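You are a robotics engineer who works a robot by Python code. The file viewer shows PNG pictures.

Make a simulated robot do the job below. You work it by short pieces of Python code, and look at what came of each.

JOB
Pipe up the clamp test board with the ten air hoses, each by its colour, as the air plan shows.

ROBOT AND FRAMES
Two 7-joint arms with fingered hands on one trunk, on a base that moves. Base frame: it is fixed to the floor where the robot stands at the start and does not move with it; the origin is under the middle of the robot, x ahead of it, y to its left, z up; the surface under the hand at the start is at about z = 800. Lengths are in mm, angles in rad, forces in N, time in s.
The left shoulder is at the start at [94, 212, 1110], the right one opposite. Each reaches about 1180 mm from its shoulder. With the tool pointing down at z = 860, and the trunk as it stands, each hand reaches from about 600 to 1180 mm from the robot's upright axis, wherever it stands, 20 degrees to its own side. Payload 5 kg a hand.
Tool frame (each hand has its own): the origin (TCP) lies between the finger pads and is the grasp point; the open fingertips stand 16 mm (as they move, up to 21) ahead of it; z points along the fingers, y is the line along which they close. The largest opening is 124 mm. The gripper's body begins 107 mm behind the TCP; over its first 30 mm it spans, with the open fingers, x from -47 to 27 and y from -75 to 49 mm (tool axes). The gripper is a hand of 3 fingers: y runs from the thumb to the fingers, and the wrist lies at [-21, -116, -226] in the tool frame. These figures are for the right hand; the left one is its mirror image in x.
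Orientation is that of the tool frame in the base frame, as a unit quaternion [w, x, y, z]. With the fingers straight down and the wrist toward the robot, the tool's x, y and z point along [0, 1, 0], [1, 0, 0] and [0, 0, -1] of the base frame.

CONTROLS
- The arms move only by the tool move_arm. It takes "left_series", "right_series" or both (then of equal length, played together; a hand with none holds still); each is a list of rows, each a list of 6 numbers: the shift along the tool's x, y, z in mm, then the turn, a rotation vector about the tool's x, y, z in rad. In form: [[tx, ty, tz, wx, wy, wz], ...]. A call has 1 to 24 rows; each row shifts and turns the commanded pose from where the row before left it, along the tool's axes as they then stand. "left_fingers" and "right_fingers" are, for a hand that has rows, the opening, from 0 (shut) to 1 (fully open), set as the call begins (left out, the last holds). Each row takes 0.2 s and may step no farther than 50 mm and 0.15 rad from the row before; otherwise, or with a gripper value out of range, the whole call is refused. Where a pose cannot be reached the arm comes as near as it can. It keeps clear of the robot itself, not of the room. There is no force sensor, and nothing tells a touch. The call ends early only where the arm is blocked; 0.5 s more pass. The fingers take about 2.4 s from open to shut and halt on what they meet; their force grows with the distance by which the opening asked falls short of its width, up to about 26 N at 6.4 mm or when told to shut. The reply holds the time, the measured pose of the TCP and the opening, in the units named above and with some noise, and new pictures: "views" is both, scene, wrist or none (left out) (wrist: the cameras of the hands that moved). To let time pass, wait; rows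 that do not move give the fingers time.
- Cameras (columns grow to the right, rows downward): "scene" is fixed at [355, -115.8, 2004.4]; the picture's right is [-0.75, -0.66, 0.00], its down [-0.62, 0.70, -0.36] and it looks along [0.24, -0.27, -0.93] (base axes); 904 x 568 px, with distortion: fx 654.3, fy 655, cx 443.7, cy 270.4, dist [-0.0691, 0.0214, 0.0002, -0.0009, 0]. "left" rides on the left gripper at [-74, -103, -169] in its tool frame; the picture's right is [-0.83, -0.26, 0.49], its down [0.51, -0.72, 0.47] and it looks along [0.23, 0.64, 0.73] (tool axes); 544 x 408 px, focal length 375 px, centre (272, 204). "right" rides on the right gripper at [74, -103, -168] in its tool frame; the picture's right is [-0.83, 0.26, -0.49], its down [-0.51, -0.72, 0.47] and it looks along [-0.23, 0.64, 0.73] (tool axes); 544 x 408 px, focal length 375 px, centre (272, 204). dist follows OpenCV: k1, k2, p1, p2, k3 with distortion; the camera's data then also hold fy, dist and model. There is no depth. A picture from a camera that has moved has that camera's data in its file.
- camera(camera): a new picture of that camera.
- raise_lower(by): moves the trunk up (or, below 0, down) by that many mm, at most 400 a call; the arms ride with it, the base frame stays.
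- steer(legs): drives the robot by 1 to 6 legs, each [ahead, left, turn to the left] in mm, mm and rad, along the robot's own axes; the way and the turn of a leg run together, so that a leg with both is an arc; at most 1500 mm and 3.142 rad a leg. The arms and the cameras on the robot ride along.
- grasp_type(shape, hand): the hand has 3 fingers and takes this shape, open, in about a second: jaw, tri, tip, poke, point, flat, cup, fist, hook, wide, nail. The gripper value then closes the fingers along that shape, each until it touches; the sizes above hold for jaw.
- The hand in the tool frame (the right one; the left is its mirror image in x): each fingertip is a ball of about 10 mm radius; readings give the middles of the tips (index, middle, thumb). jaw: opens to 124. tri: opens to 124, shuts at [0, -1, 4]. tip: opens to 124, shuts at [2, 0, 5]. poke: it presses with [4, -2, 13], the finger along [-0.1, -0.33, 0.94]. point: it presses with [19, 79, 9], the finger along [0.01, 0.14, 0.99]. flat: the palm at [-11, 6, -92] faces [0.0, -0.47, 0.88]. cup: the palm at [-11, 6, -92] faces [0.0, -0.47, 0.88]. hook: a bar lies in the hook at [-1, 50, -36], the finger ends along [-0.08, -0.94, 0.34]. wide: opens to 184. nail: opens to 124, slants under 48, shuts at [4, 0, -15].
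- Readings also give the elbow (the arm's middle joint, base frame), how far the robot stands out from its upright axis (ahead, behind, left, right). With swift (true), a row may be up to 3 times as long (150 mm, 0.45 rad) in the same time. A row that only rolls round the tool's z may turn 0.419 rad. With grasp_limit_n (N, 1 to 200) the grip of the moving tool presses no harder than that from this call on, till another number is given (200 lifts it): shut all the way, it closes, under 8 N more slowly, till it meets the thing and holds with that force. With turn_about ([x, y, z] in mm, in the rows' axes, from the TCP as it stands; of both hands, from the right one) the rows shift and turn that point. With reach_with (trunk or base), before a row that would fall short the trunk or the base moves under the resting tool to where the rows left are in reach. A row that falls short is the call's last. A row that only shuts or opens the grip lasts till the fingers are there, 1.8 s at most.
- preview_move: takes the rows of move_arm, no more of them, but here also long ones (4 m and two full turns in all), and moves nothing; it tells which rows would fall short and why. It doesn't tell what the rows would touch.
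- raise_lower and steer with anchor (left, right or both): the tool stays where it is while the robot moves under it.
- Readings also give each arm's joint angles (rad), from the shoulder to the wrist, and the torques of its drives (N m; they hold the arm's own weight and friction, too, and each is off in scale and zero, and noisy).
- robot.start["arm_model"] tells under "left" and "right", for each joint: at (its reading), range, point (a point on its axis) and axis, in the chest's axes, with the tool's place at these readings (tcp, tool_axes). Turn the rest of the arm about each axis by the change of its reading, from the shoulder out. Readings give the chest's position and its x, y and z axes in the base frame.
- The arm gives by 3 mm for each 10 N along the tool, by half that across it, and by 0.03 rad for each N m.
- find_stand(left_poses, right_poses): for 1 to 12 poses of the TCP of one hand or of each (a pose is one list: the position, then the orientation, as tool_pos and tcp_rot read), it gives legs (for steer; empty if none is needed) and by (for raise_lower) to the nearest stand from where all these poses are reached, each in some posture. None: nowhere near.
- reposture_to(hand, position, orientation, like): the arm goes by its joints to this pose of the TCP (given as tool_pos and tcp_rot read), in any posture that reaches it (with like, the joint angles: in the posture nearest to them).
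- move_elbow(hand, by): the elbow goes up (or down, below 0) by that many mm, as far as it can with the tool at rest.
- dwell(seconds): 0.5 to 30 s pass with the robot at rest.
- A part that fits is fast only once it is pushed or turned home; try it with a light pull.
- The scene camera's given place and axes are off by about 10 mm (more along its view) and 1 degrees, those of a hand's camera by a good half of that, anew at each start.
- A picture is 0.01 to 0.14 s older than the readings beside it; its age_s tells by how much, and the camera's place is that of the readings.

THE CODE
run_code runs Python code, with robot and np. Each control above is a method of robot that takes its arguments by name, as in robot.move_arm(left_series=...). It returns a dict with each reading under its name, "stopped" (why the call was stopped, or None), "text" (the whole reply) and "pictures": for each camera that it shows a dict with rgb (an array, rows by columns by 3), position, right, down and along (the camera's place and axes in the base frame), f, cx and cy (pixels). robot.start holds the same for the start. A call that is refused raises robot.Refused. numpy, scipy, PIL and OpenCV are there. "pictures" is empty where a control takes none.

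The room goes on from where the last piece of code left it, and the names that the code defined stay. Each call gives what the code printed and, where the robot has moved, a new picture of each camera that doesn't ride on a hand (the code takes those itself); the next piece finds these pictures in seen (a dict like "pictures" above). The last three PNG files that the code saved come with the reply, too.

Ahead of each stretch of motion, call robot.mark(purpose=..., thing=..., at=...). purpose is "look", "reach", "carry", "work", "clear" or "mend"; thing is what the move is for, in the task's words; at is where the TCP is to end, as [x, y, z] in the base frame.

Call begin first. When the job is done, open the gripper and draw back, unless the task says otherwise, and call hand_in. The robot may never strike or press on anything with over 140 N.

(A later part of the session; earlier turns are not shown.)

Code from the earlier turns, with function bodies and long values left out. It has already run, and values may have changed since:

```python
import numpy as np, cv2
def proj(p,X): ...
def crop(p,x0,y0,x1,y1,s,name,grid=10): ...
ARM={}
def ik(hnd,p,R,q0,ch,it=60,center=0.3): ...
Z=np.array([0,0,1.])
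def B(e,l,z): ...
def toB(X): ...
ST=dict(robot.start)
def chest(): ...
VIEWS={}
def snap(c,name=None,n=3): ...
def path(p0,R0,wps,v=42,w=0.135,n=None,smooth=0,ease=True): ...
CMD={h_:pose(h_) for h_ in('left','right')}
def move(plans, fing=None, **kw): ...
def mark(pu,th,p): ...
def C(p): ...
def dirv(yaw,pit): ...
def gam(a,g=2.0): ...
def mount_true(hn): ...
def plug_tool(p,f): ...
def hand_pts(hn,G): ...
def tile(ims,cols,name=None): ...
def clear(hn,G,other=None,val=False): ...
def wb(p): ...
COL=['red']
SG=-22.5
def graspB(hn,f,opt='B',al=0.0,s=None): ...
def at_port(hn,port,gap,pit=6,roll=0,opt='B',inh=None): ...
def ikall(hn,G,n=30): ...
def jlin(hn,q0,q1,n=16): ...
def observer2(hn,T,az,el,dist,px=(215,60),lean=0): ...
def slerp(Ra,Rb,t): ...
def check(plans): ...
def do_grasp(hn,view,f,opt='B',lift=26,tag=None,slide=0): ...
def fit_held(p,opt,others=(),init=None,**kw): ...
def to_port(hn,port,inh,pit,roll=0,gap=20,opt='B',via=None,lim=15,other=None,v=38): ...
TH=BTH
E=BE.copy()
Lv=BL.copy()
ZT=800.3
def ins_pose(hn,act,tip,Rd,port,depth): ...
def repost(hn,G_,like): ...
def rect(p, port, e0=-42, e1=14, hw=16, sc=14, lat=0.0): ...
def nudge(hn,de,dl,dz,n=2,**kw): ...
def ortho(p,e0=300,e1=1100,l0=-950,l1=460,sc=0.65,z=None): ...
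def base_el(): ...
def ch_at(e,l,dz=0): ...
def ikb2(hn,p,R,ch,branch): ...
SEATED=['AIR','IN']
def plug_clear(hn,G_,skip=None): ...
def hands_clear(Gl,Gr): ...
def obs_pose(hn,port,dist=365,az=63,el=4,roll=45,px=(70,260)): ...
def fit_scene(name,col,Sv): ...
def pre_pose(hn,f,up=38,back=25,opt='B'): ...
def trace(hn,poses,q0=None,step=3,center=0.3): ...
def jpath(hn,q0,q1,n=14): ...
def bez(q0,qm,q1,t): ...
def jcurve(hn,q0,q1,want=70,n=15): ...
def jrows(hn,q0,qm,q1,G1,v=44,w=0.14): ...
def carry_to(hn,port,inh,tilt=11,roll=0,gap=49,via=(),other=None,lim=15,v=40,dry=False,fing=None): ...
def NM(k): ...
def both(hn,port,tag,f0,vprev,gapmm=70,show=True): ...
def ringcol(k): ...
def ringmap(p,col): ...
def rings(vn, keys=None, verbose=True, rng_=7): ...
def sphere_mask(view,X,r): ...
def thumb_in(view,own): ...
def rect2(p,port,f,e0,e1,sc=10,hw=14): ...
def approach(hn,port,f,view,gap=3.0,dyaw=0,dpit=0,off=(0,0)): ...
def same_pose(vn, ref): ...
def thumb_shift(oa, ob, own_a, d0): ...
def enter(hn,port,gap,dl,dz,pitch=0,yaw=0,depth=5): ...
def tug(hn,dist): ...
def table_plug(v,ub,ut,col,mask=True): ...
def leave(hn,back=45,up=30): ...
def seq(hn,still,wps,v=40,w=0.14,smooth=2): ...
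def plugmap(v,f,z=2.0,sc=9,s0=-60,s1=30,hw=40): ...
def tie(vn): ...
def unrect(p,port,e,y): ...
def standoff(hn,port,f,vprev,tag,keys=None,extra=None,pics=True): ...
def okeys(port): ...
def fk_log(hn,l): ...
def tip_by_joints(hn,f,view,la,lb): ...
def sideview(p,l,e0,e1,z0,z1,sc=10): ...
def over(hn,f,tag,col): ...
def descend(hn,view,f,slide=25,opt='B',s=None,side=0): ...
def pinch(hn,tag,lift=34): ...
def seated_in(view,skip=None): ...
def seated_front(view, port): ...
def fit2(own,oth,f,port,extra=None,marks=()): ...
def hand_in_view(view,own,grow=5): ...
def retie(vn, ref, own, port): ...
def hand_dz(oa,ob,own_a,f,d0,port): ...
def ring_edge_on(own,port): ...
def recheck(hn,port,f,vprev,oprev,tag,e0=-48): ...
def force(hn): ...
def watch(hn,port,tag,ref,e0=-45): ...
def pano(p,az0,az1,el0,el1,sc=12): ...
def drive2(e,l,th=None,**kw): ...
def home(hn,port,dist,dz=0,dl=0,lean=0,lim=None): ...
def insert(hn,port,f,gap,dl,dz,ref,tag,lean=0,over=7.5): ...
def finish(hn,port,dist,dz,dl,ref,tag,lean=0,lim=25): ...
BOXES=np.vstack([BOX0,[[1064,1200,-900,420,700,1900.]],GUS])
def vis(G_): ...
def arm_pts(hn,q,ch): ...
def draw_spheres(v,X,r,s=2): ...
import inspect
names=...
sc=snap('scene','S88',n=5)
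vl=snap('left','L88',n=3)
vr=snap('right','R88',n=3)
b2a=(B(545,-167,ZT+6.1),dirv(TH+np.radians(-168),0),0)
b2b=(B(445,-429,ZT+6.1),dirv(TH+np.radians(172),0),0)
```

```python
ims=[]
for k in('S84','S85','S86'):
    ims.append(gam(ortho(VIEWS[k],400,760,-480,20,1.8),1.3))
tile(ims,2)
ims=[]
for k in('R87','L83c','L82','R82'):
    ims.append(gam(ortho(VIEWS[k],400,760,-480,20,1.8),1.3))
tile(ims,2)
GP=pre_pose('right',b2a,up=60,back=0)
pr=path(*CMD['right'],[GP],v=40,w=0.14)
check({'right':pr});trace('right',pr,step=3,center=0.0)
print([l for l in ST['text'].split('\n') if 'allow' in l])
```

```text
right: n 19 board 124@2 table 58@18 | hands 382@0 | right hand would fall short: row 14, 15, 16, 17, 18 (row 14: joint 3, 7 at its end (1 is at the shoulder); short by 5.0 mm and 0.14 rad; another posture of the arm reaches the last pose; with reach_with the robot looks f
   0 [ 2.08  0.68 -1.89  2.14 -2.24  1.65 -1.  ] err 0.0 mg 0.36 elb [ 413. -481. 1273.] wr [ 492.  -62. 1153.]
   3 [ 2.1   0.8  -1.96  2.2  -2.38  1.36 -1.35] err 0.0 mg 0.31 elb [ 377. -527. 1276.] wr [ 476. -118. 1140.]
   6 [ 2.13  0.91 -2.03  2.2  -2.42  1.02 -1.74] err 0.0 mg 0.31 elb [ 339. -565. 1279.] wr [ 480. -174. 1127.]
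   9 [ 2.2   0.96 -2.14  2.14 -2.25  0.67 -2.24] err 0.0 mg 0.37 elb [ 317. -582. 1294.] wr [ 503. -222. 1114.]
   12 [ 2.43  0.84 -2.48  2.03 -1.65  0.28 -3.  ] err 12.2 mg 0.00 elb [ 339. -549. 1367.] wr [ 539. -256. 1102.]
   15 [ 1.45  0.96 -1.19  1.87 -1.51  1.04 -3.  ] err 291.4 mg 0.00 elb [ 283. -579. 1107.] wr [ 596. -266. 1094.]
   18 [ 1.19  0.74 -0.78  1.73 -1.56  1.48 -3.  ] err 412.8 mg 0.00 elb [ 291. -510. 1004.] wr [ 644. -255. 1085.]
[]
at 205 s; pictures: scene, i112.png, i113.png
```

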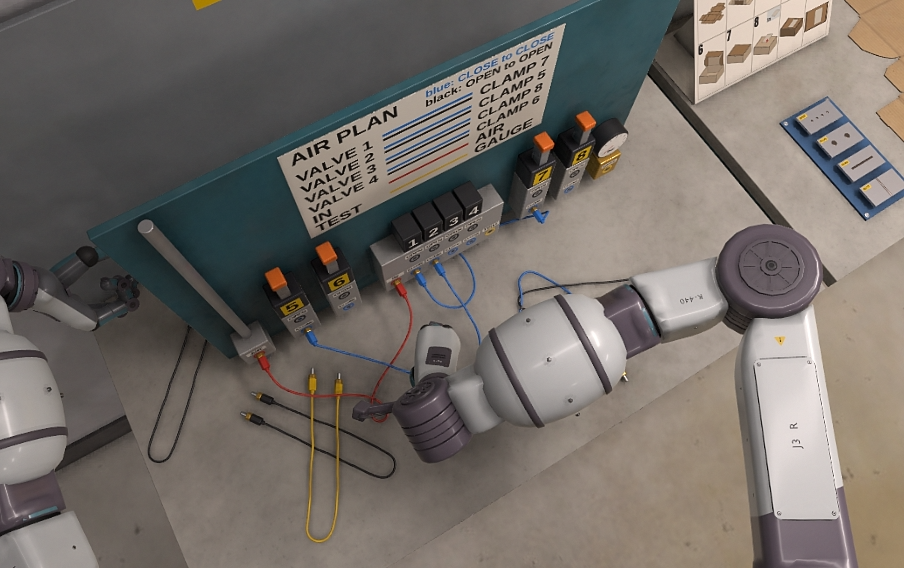

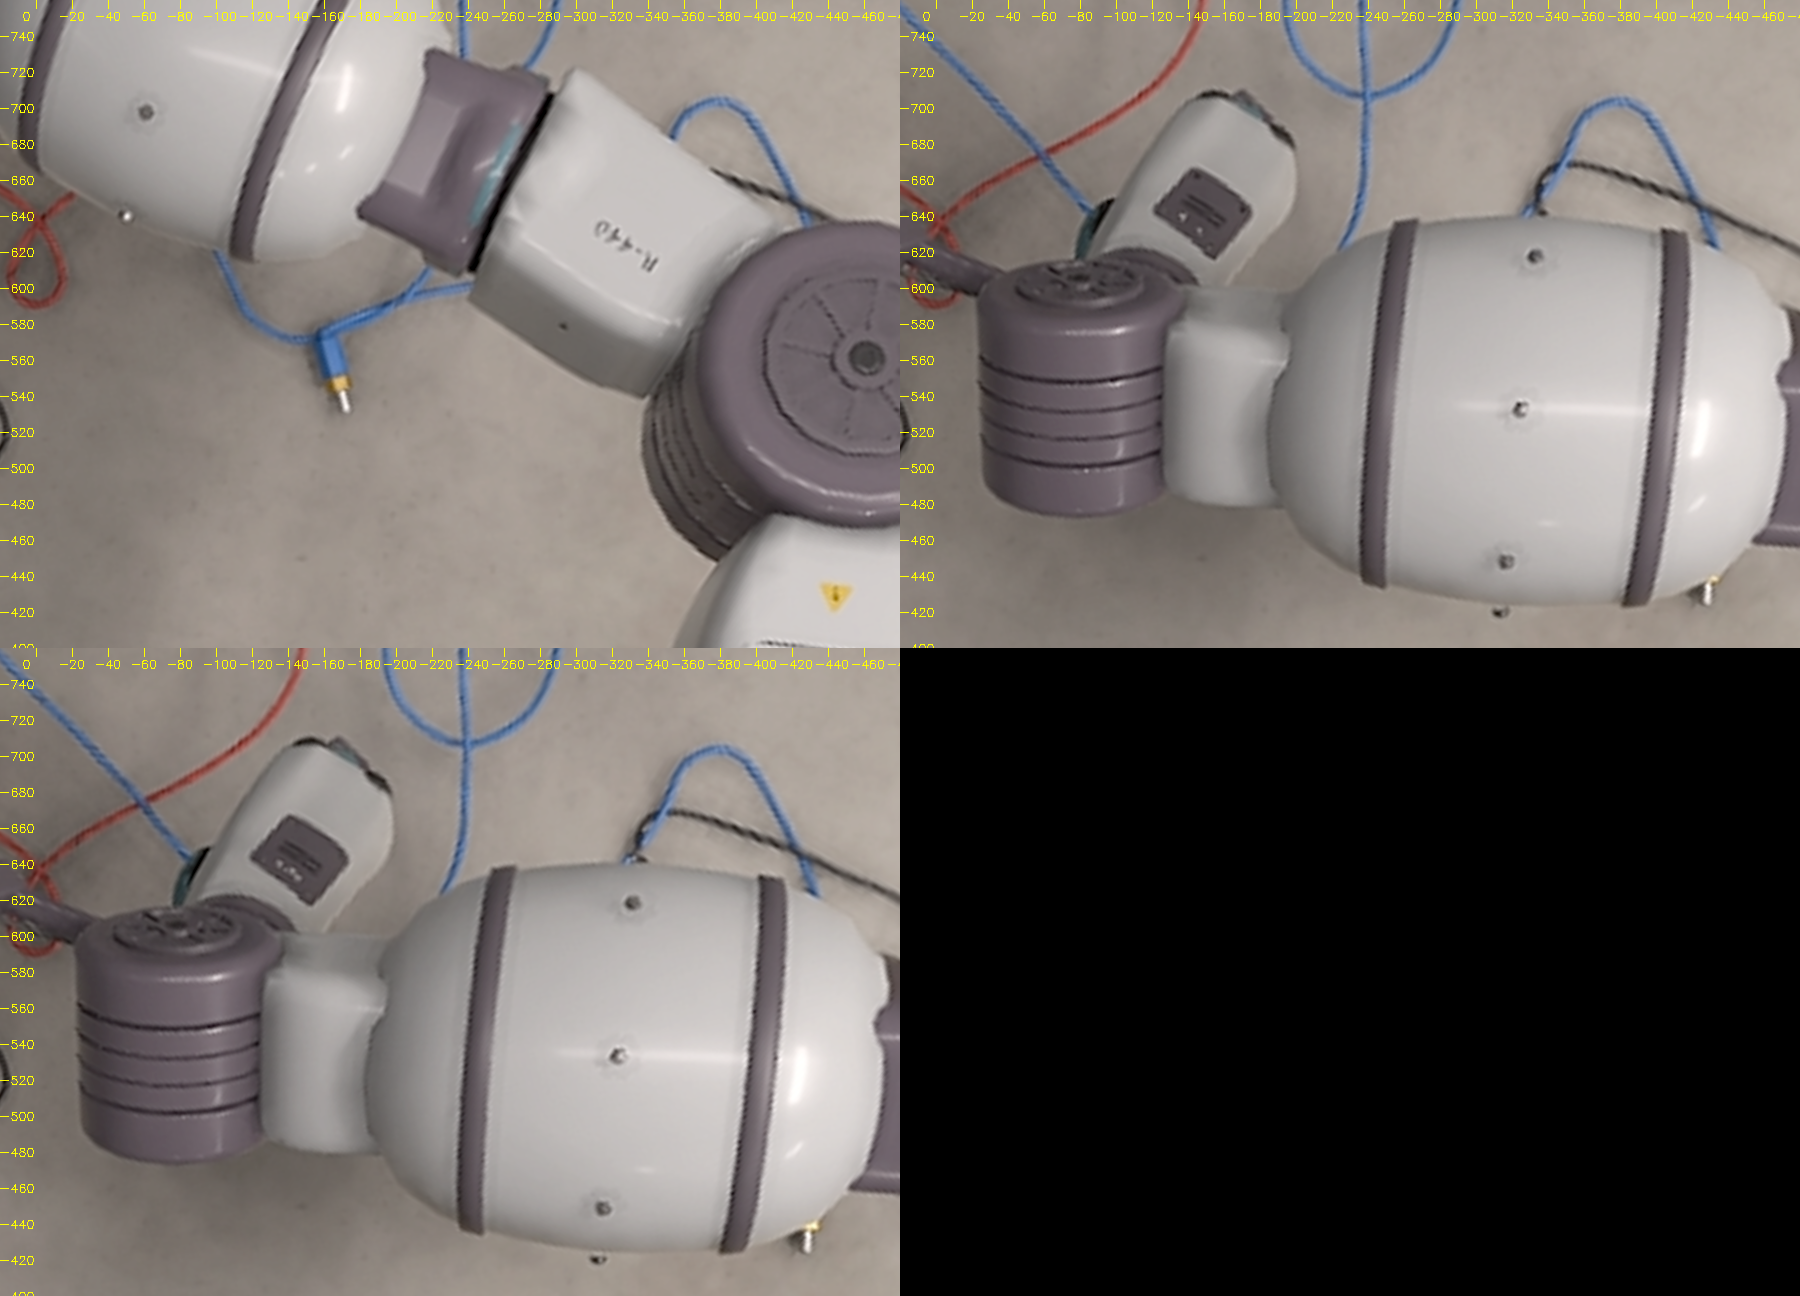

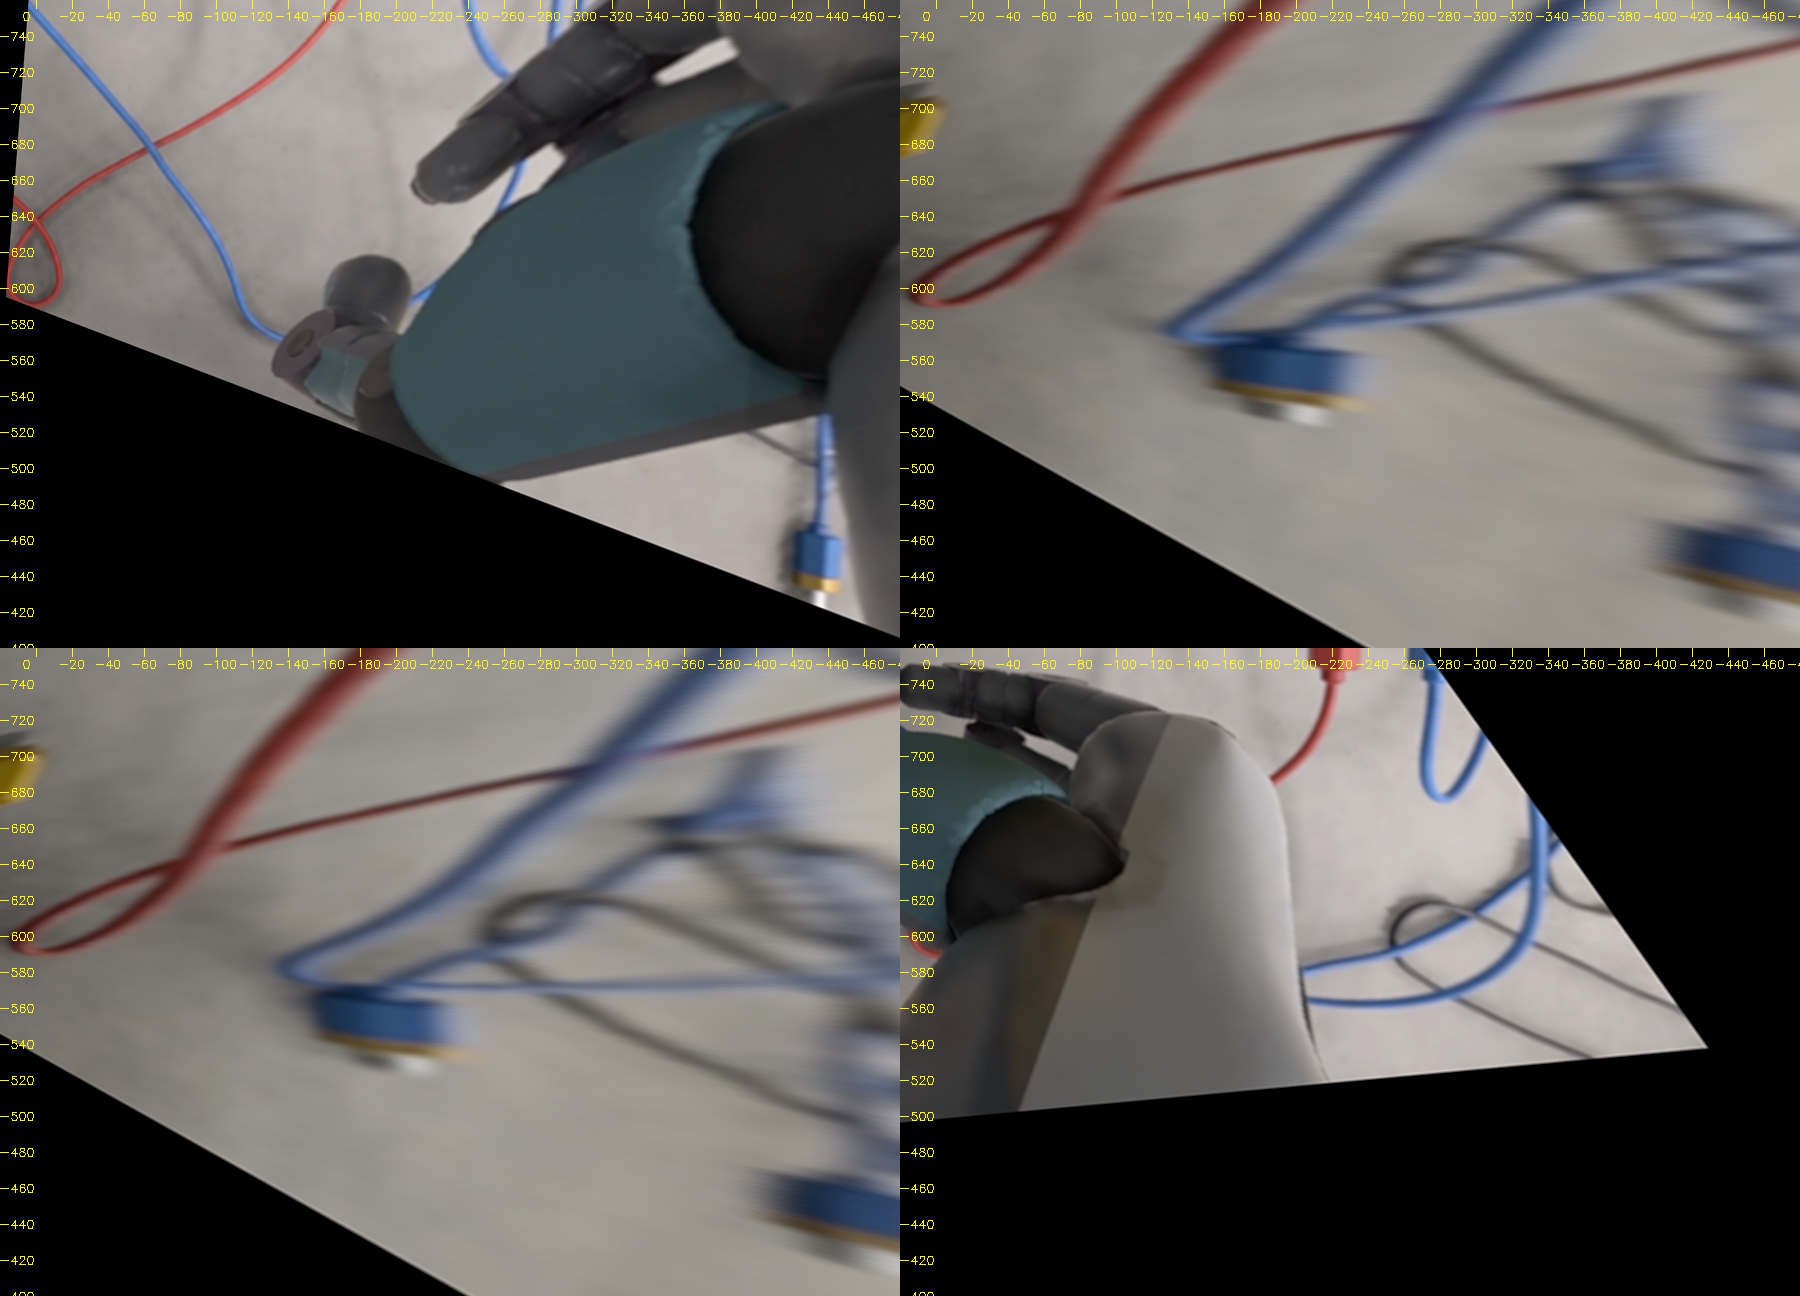

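```python
def arm_clear(hn,q,ch=None):
    X,r=arm_pts(hn,q,ch or chest());b=toB(X)
    D=np.maximum(np.maximum(BOXES[None,:,0::2]-b[:,None],b[:,None]-BOXES[None,:,1::2]),0);D=np.linalg.norm(D,axis=2)-r[:,None]
    return D.min(),(b[:,2]-r).min()-ZT
def qtrack(hn,poses,center=0.0,q0=None):
    q=np.array(ST[hn+'_joint angles'] if q0 is None else q0,float);ch=chest();o=[]
    for p,R in poses:
        q,err,mg,pts=ik(hn,p,R,q,ch,it=25,center=center);o.append(q)
    return o
def body_check(plans):
    n=max(len(v) for v in plans.values());full={h_:(list(plans[h_])+[plans[h_][-1]]*n)[:n] if h_ in plans else [CMD[h_]]*n for h_ in CMD};Q={h_:qtrack(h_,full[h_]) for h_ in CMD};ch=chest();o=[]
    for h_ in plans:
        a=np.array([arm_clear(h_,q) for q in Q[h_]]);o.append(f'{h_} arm: board {a[:,0].min():.0f}@{a[:,0].argmin()} table {a[:,1].min():.0f}')
    dd=[]
    for i in range(n):
        P={h_:[np.concatenate(x) for x in zip(arm_pts(h_,Q[h_][i],ch),hand_pts(h_,full[h_][i]))] for h_ in CMD}
        dd.append((np.linalg.norm(P['left'][0][:,None]-P['right'][0][None],axis=2)-P['left'][1][:,None]-P['right'][1][None]).min())
    print(' | '.join(o),f'| arms apart {min(dd):.0f}@{int(np.argmin(dd))}')
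s84=VIEWS['S84'];ub=proj(C(s84),B(560,-163,ZT+6))[0];ut=proj(C(s84),B(533,-172,ZT+6))[0]
fA=table_plug(s84,ub,ut,'blue');print(toB(fA[0]).round(1),np.degrees(np.arctan2(fA[1]@Lv,fA[1]@E)))
GP=pre_pose('right',fA,up=42,back=0)
q0=np.array(ST['right_joint angles']);r=ikb2('right',GP[0],GP[1],chest(),1);q1=r[1]
q1,err,mg,pts=ik('right',GP[0],GP[1],np.array([1.7,0.9,-1.6,1.75,-1.4,1.1,1.9]),chest(),center=0);print(q1.round(2),err,mg,toB(pts[3]).round())
qm=jcurve('right',q0,q1);pr=jrows('right',q0,qm,q1,GP)
for p,R in pr[::3]: print(toB(p).round(),toB(R[:,2]).round(2))
GO=obs_pose('left','3C');p,R=CMD['left']
print('GO',toB(GO[0]).round(),toB(GO[1].T).round(2), toB(R.T).round(2))
pl=path(p,R,[(B(890,280,1091),R),(B(720,300,1070),slerp(R,GO[1],0.15)),(B(600,150,1000),slerp(R,GO[1],0.6)),GO],v=40,w=0.14,smooth=2)
check({'right':pr,'left':pl});body_check({'right':pr,'left':pl});trace('left',pl,center=0.0);trace('right',pr,center=0.0)
```

```text
fit c [ 542.4 -168.   806.4] yaw/pitch/roll [-167.4   -0.     1.1]  sd [0.2 0.3 0.1 0.8 0.3 2.3] rms 1.01
[ 542.4 -168.   806.4] -167.38488678368276
[ 1.67  0.95 -1.53  1.79 -1.23  1.03  2.  ] 4.763654832187699e-07 0.719073027440696 [ 308. -577. 1155.]
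[ 598. -109.  934.] [ 0.    0.05 -1.  ]
[ 590. -108.  952.] [ 0.05  0.28 -0.96]
[ 586. -108.  967.] [ 0.15  0.43 -0.89]
[ 584. -112.  976.] [ 0.28  0.5  -0.82]
[ 583. -119.  979.] [ 0.4   0.48 -0.78]
[ 583. -129.  972.] [ 0.48  0.4  -0.78]
[ 581. -138.  957.] [ 0.49  0.28 -0.82]
[ 579. -146.  934.] [ 0.43  0.15 -0.89]
[ 575. -153.  901.] [ 0.29  0.06 -0.95]
[ 571. -159.  859.] [ 0.1   0.   -0.99]
GO [ 658. -134.  975.] [[-0.26 -0.05  0.96]
 [-0.67 -0.71 -0.22]
 [ 0.7  -0.7   0.15]] [[-0.84 -0.45  0.32]
 [-0.46  0.26 -0.85]
 [ 0.29 -0.86 -0.43]]
right: n 30 board 123@29 table 40@29 | left: n 20 board 67@0 table 81@19 | hands -16@29 | every row is in reach | every row is in reach
right arm: board 115@29 table 194 | left arm: board 125@0 table 71 | arms apart -16@29
   0 [ 1.88  0.52 -1.06  0.74 -1.42  1.71 -0.76] err 0.0 mg 0.30 elb [ 445.  427. 1218.] wr [ 881.  395. 1293.]
   3 [ 1.73  0.78 -0.99  1.15 -1.31  1.68 -0.59] err 0.0 mg 0.33 elb [ 369.  530. 1177.] wr [ 793.  451. 1275.]
   6 [ 1.54  1.   -0.91  1.52 -1.14  1.54 -0.41] err 0.0 mg 0.47 elb [ 277.  602. 1148.] wr [ 689.  465. 1237.]
   9 [ 1.3   1.09 -0.87  1.77 -0.95  1.22 -0.25] err 0.0 mg 0.74 elb [ 218.  626. 1115.] wr [ 610.  423. 1153.]
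   12 [ 1.15  1.03 -0.88  1.92 -0.88  0.92 -0.15] err 0.0 mg 0.60 elb [ 208.  612. 1070.] wr [ 561.  345. 1079.]
   15 [ 1.15  0.83 -0.94  1.9  -0.94  0.7  -0.02] err 0.0 mg 0.62 elb [ 255.  550. 1012.] wr [ 568.  237. 1035.]
   18 [ 1.14  0.62 -0.99  1.83 -0.97  0.51  0.04] err 0.0 mg 0.69 elb [290. 471. 959.] wr [571. 130. 994.]
   19 [ 1.14  0.58 -1.01  1.8  -0.98  0.48  0.05] err 0.0 mg 0.71 elb [298. 451. 951.] wr [573. 106. 987.]
   0 [ 2.06  0.67 -1.85  2.12 -2.17  1.7  -0.88] err 0.0 mg 0.31 elb [ 415. -478. 1268.] wr [ 499.  -56. 1162.]
   3 [ 2.01  0.74 -1.73  2.13 -2.02  1.69 -0.58] err 0.0 mg 0.32 elb [ 397. -504. 1253.] wr [ 508.  -79. 1191.]
   6 [ 1.97  0.79 -1.62  2.12 -1.88  1.66 -0.27] err 0.0 mg 0.34 elb [ 381. -523. 1239.] wr [ 517. -102. 1212.]
   9 [ 1.92  0.83 -1.54  2.11 -1.75  1.62  0.05] err 0.0 mg 0.39 elb [ 366. -538. 1228.] wr [ 528. -125. 1224.]
   12 [ 1.88  0.87 -1.48  2.09 -1.63  1.56  0.38] err 0.0 mg 0.43 elb [ 353. -550. 1216.] wr [ 540. -148. 1228.]
   15 [ 1.84  0.9  -1.44  2.05 -1.53  1.49  0.69] err 0.0 mg 0.46 elb [ 342. -559. 1205.] wr [ 554. -171. 1222.]
   18 [ 1.79  0.92 -1.41  2.01 -1.45  1.41  1.  ] err 0.0 mg 0.50 elb [ 331. -567. 1194.] wr [ 569. -193. 1205.]
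   21 [ 1.74  0.94 -1.41  1.96 -1.38  1.32  1.3 ] err 0.0 mg 0.55 elb [ 322. -572. 1181.] wr [ 585. -215. 1178.]
   24 [ 1.69  0.95 -1.41  1.9  -1.33  1.23  1.6 ] err 0.0 mg 0.61 elb [ 314. -575. 1166.] wr [ 600. -237. 1140.]
   27 [ 1.63  0.95 -1.43  1.83 -1.29  1.12  1.88] err 0.0 mg 0.68 elb [ 307. -576. 1148.] wr [ 611. -260. 1089.]
   29 [ 1.6   0.95 -1.45  1.79 -1.27  1.07  2.01] err 0.0 mg 0.72 elb [ 303. -576. 1139.] wr [ 614. -270. 1061.]
at 205 s; pictures: scene
```

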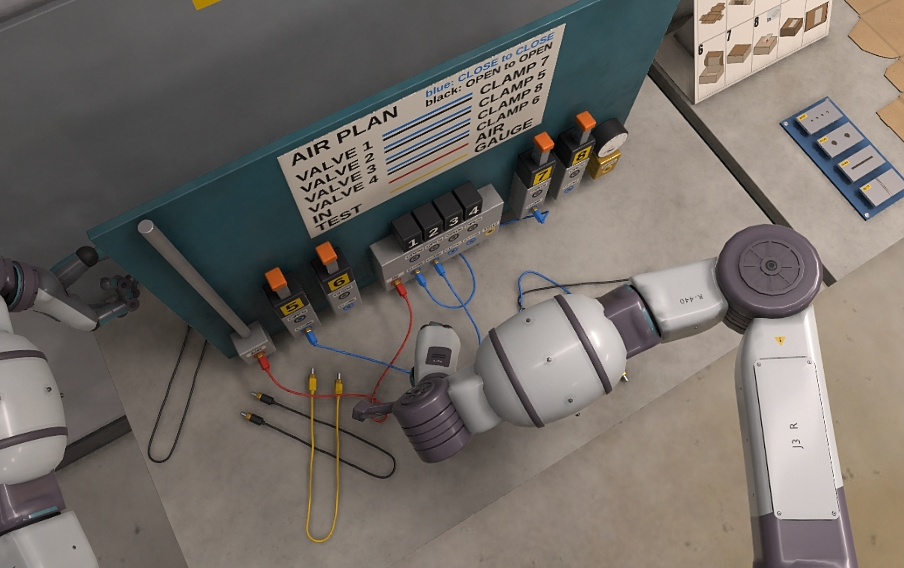

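```python
p,R=CMD['left'];GW=(GO[0]+Lv*190-E*25+Z*10,GO[1])
pl=path(p,R,[(B(890,280,1091),R),(B(720,300,1070),slerp(R,GO[1],0.2)),(B(620,190,1010),slerp(R,GO[1],0.65)),GW],v=40,w=0.14,smooth=2)
pr=jrows('right',q0,qm,q1,GP,w=0.148)
print(len(pr),len(pl))
ok=check({'right':pr,'left':pl});body_check({'right':pr,'left':pl})
if ok:
    mark('reach','blue hose plug for VALVE 3 CLOSE',graspB('right',fA)[0]);move({'right':pr,'left':pl},{'right':0.18})
    v,fa=over('right',fA,'89','blue')
```

```text
28 15
right: n 28 board 123@27 table 40@27 | left: n 15 board 67@0 table 91@14 | hands 133@25 | every row is in reach | every row is in reach
right arm: board 115@27 table 194 | left arm: board 125@0 table 110 | arms apart 133@25
right t 210.3 B [ 574.7 -154.1  890.5] open 24.2 tips [5.8, 22.9, -15.0] [2.6, -23.6, -16.6] q [1.676, 0.944, -1.417, 1.88, -1.309, 1.201, 1.667] elb [ 313. -572. 1160.]
   err [ 0.5  0.9 -0.8] [1. 3. 1.]
left t 210.3 B [634.3  55.5 984.4] open 20.3 tips [-5.8, 20.1, -13.0] [-2.5, -20.7, -15.6] q [1.002, 0.901, -0.834, 1.894, -0.654, 0.665, -0.187] elb [ 204.  574. 1000.]
   err [ 1.1 -0.8 -0.7] [ 6. -1.  4.]
right t 211.5 B [ 569.4 -160.8  835.5] open 24.2 tips [5.8, 22.9, -15.0] [2.6, -23.6, -16.6] q [1.616, 0.948, -1.461, 1.792, -1.262, 1.07, 2.009] elb [ 305. -577. 1141.]
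   err [1.3 0.9 0.3] [ 0. -0.  1.]
left t 211.5 B [634.3  55.6 984.4] open 20.3 tips [-5.8, 20.1, -13.0] [-2.5, -20.7, -15.6] q [1.004, 0.902, -0.834, 1.895, -0.654, 0.663, -0.183] elb [ 203.  573. 1000.]
   err [ 1.1 -0.7 -0.7] [ 6. -1.  4.]
fit c [ 544.  -165.7  806.5] yaw/pitch/roll [198.1  -0.7  -8.4]  sd [0.1 0.1 0.2 0.4 0.5 1.3] rms 0.78
at 211 s; pictures: scene, i114.png
```

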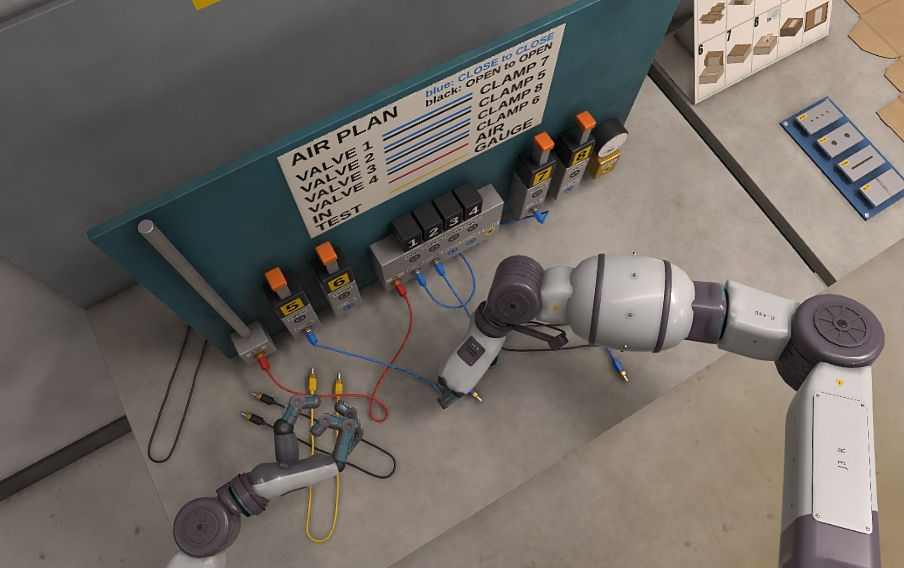

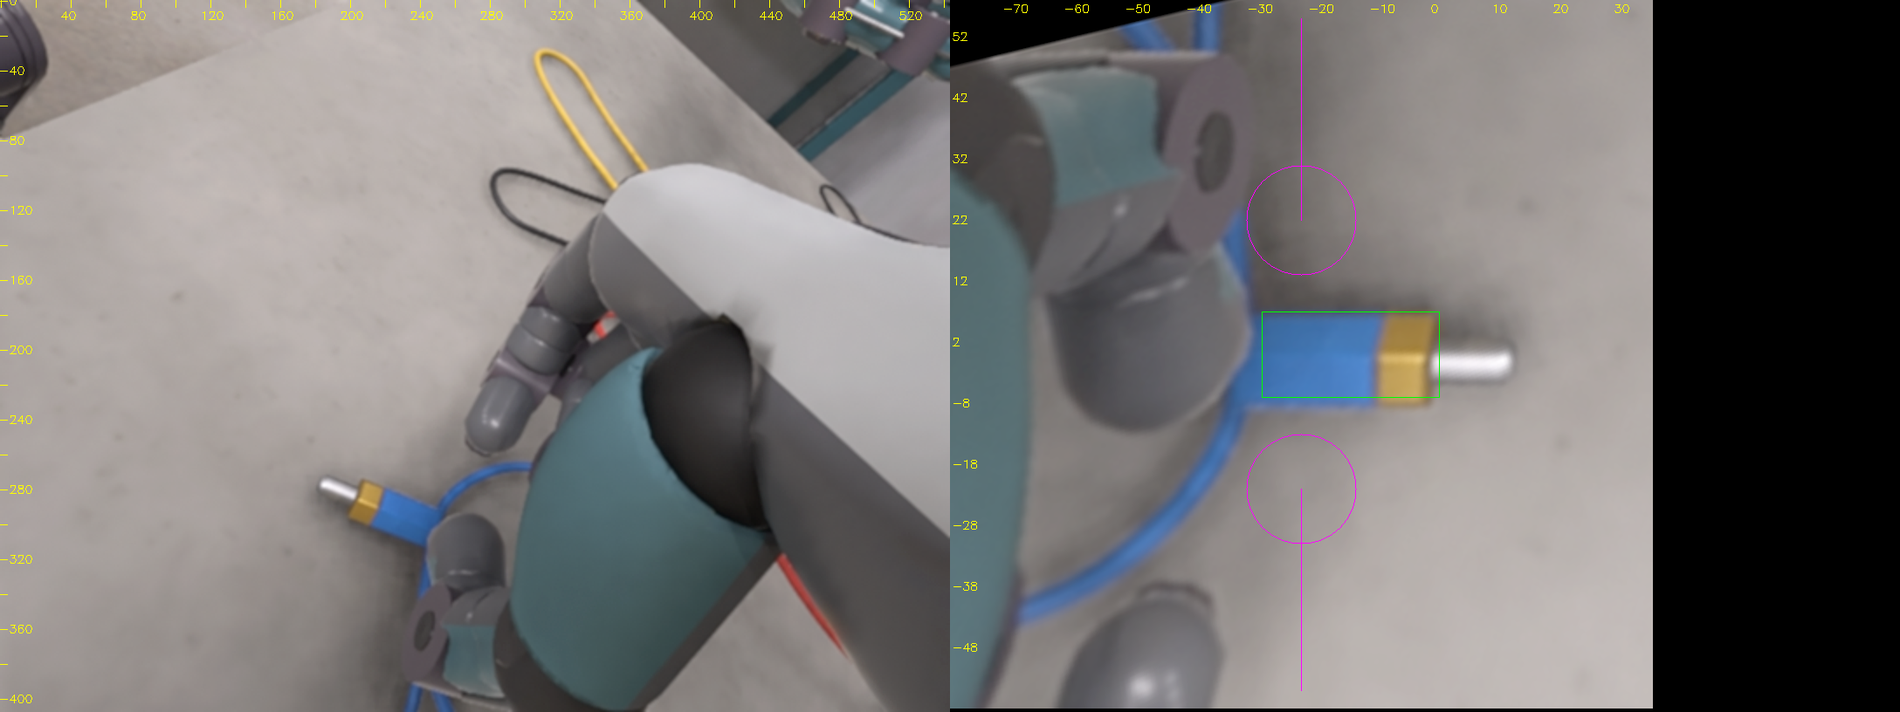

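```python
if descend('right',v,fa,slide=0,s=-21.8): v,fh=pinch('right','90')
inh=plug_tool(v,fh);print(np.round(inh[0],1),np.round(inh[1],3))
```

```text
right t 212.7 B [ 565.5 -157.4  794.8] open 24.3 tips [5.8, 22.9, -15.0] [2.6, -23.6, -16.6] q [1.569, 0.908, -1.471, 1.733, -1.26, 1.089, 1.885] elb [ 309. -563. 1122.]
   err [-0.1  1.2  1.4] [ 0. -2.  2.]
  down z 794.8
right t 215.3 B [ 565.3 -157.3  795.1] open 6.7 tips [6.0, 12.3, -13.7] [2.4, -16.1, -16.6] q [1.569, 0.908, -1.471, 1.733, -1.26, 1.089, 1.885] elb [ 309. -563. 1122.]
   err [-0.2  1.2  1.7] [ 0. -2.  2.]
  tips apart 28.4
right t 216.7 B [ 565.5 -157.4  827.9] open 6.1 tips [6.1, 13.5, -13.7] [2.4, -16.1, -16.6] q [1.602, 0.925, -1.452, 1.77, -1.248, 1.121, 1.922] elb [ 311. -570. 1129.]
   err [-0.1  1.2  0.5] [ 1. -4.  2.]
fit c [ 543.8 -165.7  839.4] yaw/pitch/roll [-160.    -3.1   34.4]  sd [0.2 0.4 0.5 0.5 0.7 1.6] rms 0.8
  tool: c [ 24.   -0.8 -11.2] d [ 1.   -0.03  0.05] | index [-13.7   1.6 -18.4] thumb [ 16.    4.3 -21.3]
[ 24.   -0.8 -11.2] [ 1.   -0.03  0.05]
at 217 s; pictures: scene, i115.png
```

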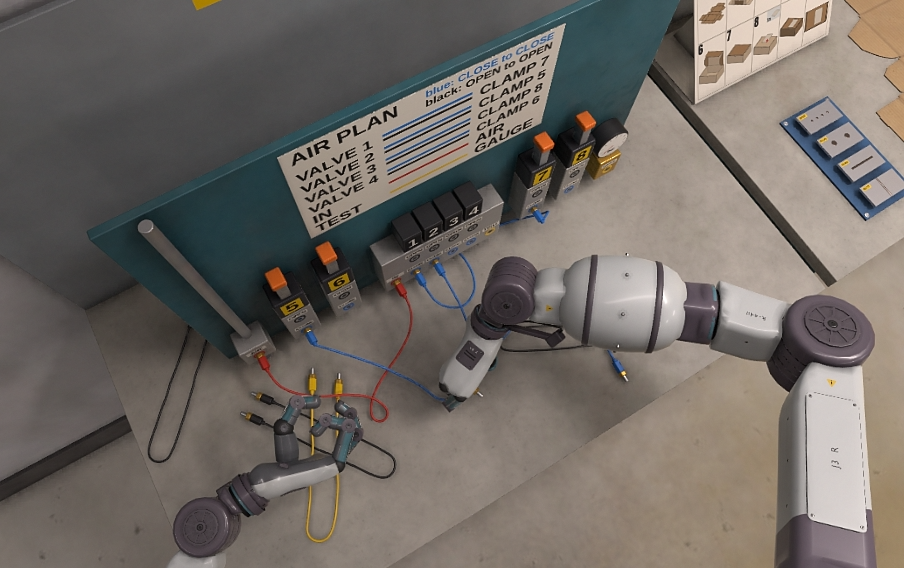

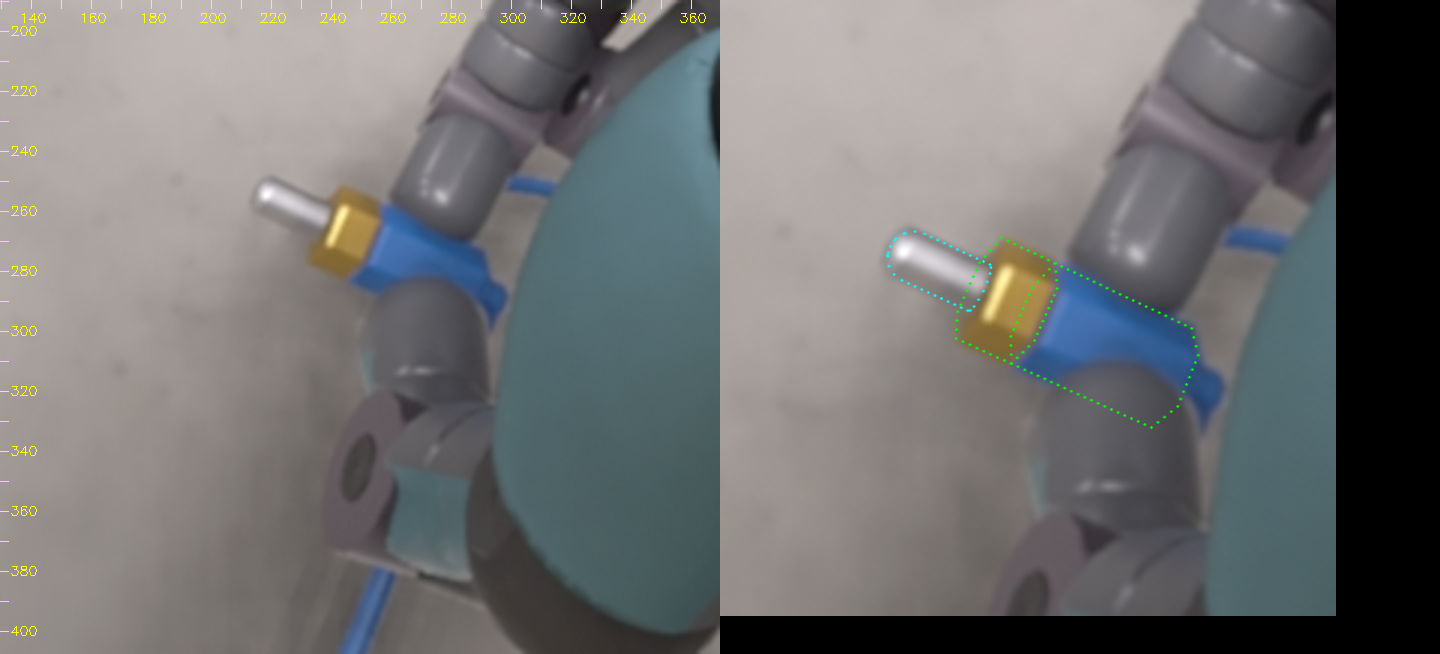

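```python
QW=np.array([1.95,0.5,-1.7,1.6,-2.0,1.7,-0.3])
def carry_j(hn,port,inh,tilt=11,roll=0,gap=49,obs=None,delay=0.5,lim=15,dry=False,lift=25,pre=(45,22),qseed=None):
    ot='right' if hn=='left' else 'left'
    pit=tilt-np.degrees(np.arcsin(inh[1][2]));GI=at_port(hn,port,gap,pit,roll,'B',inh);GS=at_port(hn,port,0,pit,roll,'B',inh)
    print('plug pitch',round(pit,1),'| seated',clear(hn,GS),plug_clear(hn,GS),'cam e',toB(GS[0]+GS[1]@mount_true(hn)[0])[0].round(1))
    G1=(GI[0]-E*pre[0]+Z*pre[1],GI[1]);q0=np.array(ST[hn+'_joint angles']);q1,err,mg,pts=ik(hn,G1[0],G1[1],QW if qseed is None else qseed,chest(),center=0.1);print('q1',q1.round(2),round(err,1),round(mg,2))
    qm=jcurve(hn,q0,q1);W=jrows(hn,q0,qm,q1,G1,v=12,w=0.04)
    pl=path(*CMD[hn],W+[(GI[0]-E*20+Z*5,GI[1]),GI],v=40,w=0.148,smooth=1);plans={hn:pl}
    if obs is not None:
        po=path(*CMD[ot],obs if isinstance(obs,list) else [obs],v=30,w=0.12,smooth=1);k=max(0,int((len(pl)-len(po))*delay));plans[ot]=[CMD[ot]]*k+po
    ok=check(plans);body_check(plans);print([plug_clear(hn,g)[0] for g in pl[-8:]]);trace(hn,pl,step=40,center=0.0)
    if ok and not dry:
        mark('carry',f'{COL[0]} hose plug to {NM(port)}',GS[0]);move(plans,{hn:0},grasp_limit_n=lim)
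    return plans
P_=carry_j('right','3C',inh,11,-14,obs=GO,delay=1.0,dry=True)
for g in P_['right'][::3]: print(toB(g[0]).round())
```

```text
plug pitch 8.0 | seated board 8.0(#2,box1) table 62(#0) (np.float64(1.7), '2C', 11) cam e 805.0
q1 [ 1.98  0.85 -1.83  1.86 -2.01  1.59 -0.42] 0.0 0.42
right: n 23 board 54@22 table 50@0 | left: n 23 board 112@22 table 81@22 | hands 68@22 | every row is in reach | every row is in reach
right arm: board 97@22 table 207 | left arm: board 160@22 table 90 | arms apart 66@22
[np.float64(128.9), np.float64(118.1), np.float64(107.0), np.float64(96.4), np.float64(87.0), np.float64(73.1), np.float64(51.8), np.float64(31.9)]
   0 [ 1.62  0.93 -1.44  1.79 -1.25  1.15  1.86] err 0.0 mg 0.72 elb [ 311. -571. 1142.] wr [ 622. -263. 1074.]
   22 [ 1.86  0.8  -1.69  1.72 -2.08  1.6  -0.51] err 0.0 mg 0.41 elb [ 374. -527. 1198.] wr [ 655. -200. 1098.]
[ 570. -162.  846.]
[ 585. -175.  910.]
[ 598. -186.  952.]
[ 613. -196.  971.]
[ 629. -207.  969.]
[ 647. -222.  948.]
[ 663. -242.  911.]
[ 700. -259.  866.]
at 217 s; pictures: scene
```

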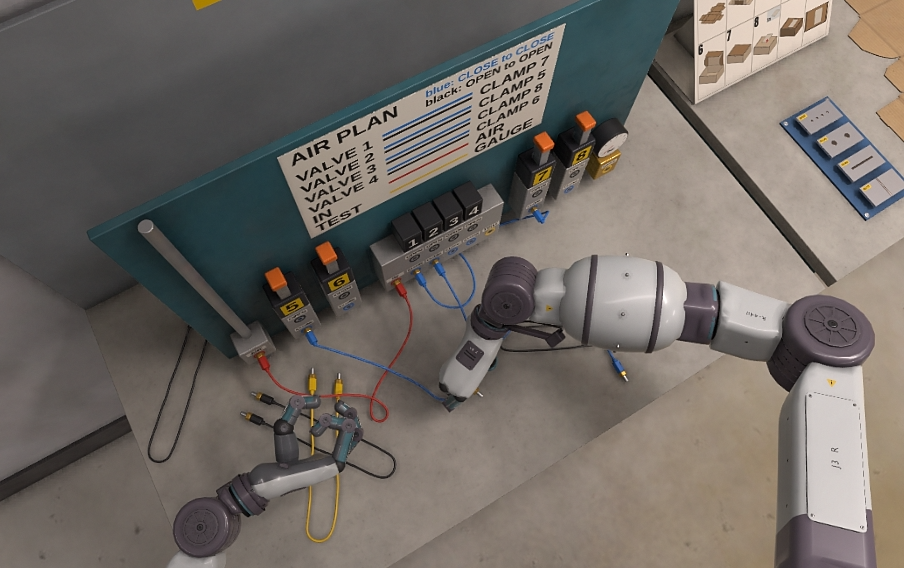

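```python
P_=carry_j('right','3C',inh,11,-16,obs=GO,delay=1.0)
own,oth,f2=standoff('right','3C',fh,v,'91')
```

```text
plug pitch 8.0 | seated board 7.7(#2,box1) table 61(#0) (np.float64(3.1), '2C', 11) cam e 804.8
q1 [ 1.97  0.87 -1.8   1.87 -2.01  1.57 -0.44] 0.0 0.44
right: n 23 board 56@22 table 50@0 | left: n 23 board 112@22 table 81@22 | hands 73@22 | every row is in reach | every row is in reach
right arm: board 99@22 table 207 | left arm: board 160@22 table 90 | arms apart 71@22
[np.float64(129.7), np.float64(118.9), np.float64(107.7), np.float64(96.9), np.float64(87.4), np.float64(73.4), np.float64(52.1), np.float64(32.5)]
   0 [ 1.62  0.93 -1.44  1.79 -1.25  1.15  1.86] err 0.0 mg 0.72 elb [ 311. -571. 1141.] wr [ 622. -263. 1074.]
   22 [ 1.85  0.82 -1.67  1.72 -2.06  1.58 -0.53] err 0.0 mg 0.43 elb [ 368. -532. 1195.] wr [ 655. -208. 1100.]
right t 221.8 B [ 720.  -257.3  859.6] open 6.1 tips [6.3, 12.0, -13.8] [2.2, -14.8, -17.3] q [1.847, 0.815, -1.67, 1.716, -2.065, 1.573, -0.534] elb [ 370. -531. 1195.]
   err [1.3 1.2 1.1] [ 5. -1.  4.]
left t 221.8 B [ 661.1 -134.   972.6] open 20.3 tips [-5.8, 20.1, -13.0] [-2.5, -20.7, -15.6] q [1.201, 0.602, -1.093, 1.798, -0.881, 0.426, -0.017] elb [308. 461. 974.]
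   err [ 2.9 -0.3 -2.5] [6. 1. 4.]
R91 TEST [-2.6 -1.4] 0.21; 2O [-4.9 -0.5] 0.45; 3C [-3.  -1.2] 0.31; 3O [-4.1 -1.2] 0.42; 4C [-2.7 -1.4] 0.29; 4O [-3.9 -0.8] 0.40
R91 ['TEST', '2O', '3C', '3O', '4C', '4O'] dv [-1.1 -0.8  0.2  3.9  0.8 -0.9] res 0.46
L91 2O [-0.6 -2.4] 0.54; 3C [-0.3 -2.2] 0.38; 3O [-0.3 -2.3] 0.45; 4C [-1.  -1.8] 0.32; 4O [-0.4 -2. ] 0.36
L91 ['2O', '3C', '3O', '4C', '4O'] dv [ 0.5  0.5  0.7 -1.  -0.3  2.3] res 0.48
fit c [ 741.7 -259.   877.6] yaw/pitch/roll [ 2.7 11.4 10.1]  sd [0.1 0.1 0.2 0.4 0.5 0.9] rms 0.77
  tip rel. port [-34.9   3.5   4.7] r0 12.0
  tool: c [ 25.1  -1.9 -12.1] d [ 1.   -0.09  0.01] | index [-12.   -1.9 -20. ] thumb [ 13.1   8.8 -21.7]
at 222 s; pictures: scene, i116.png, i117.png
```

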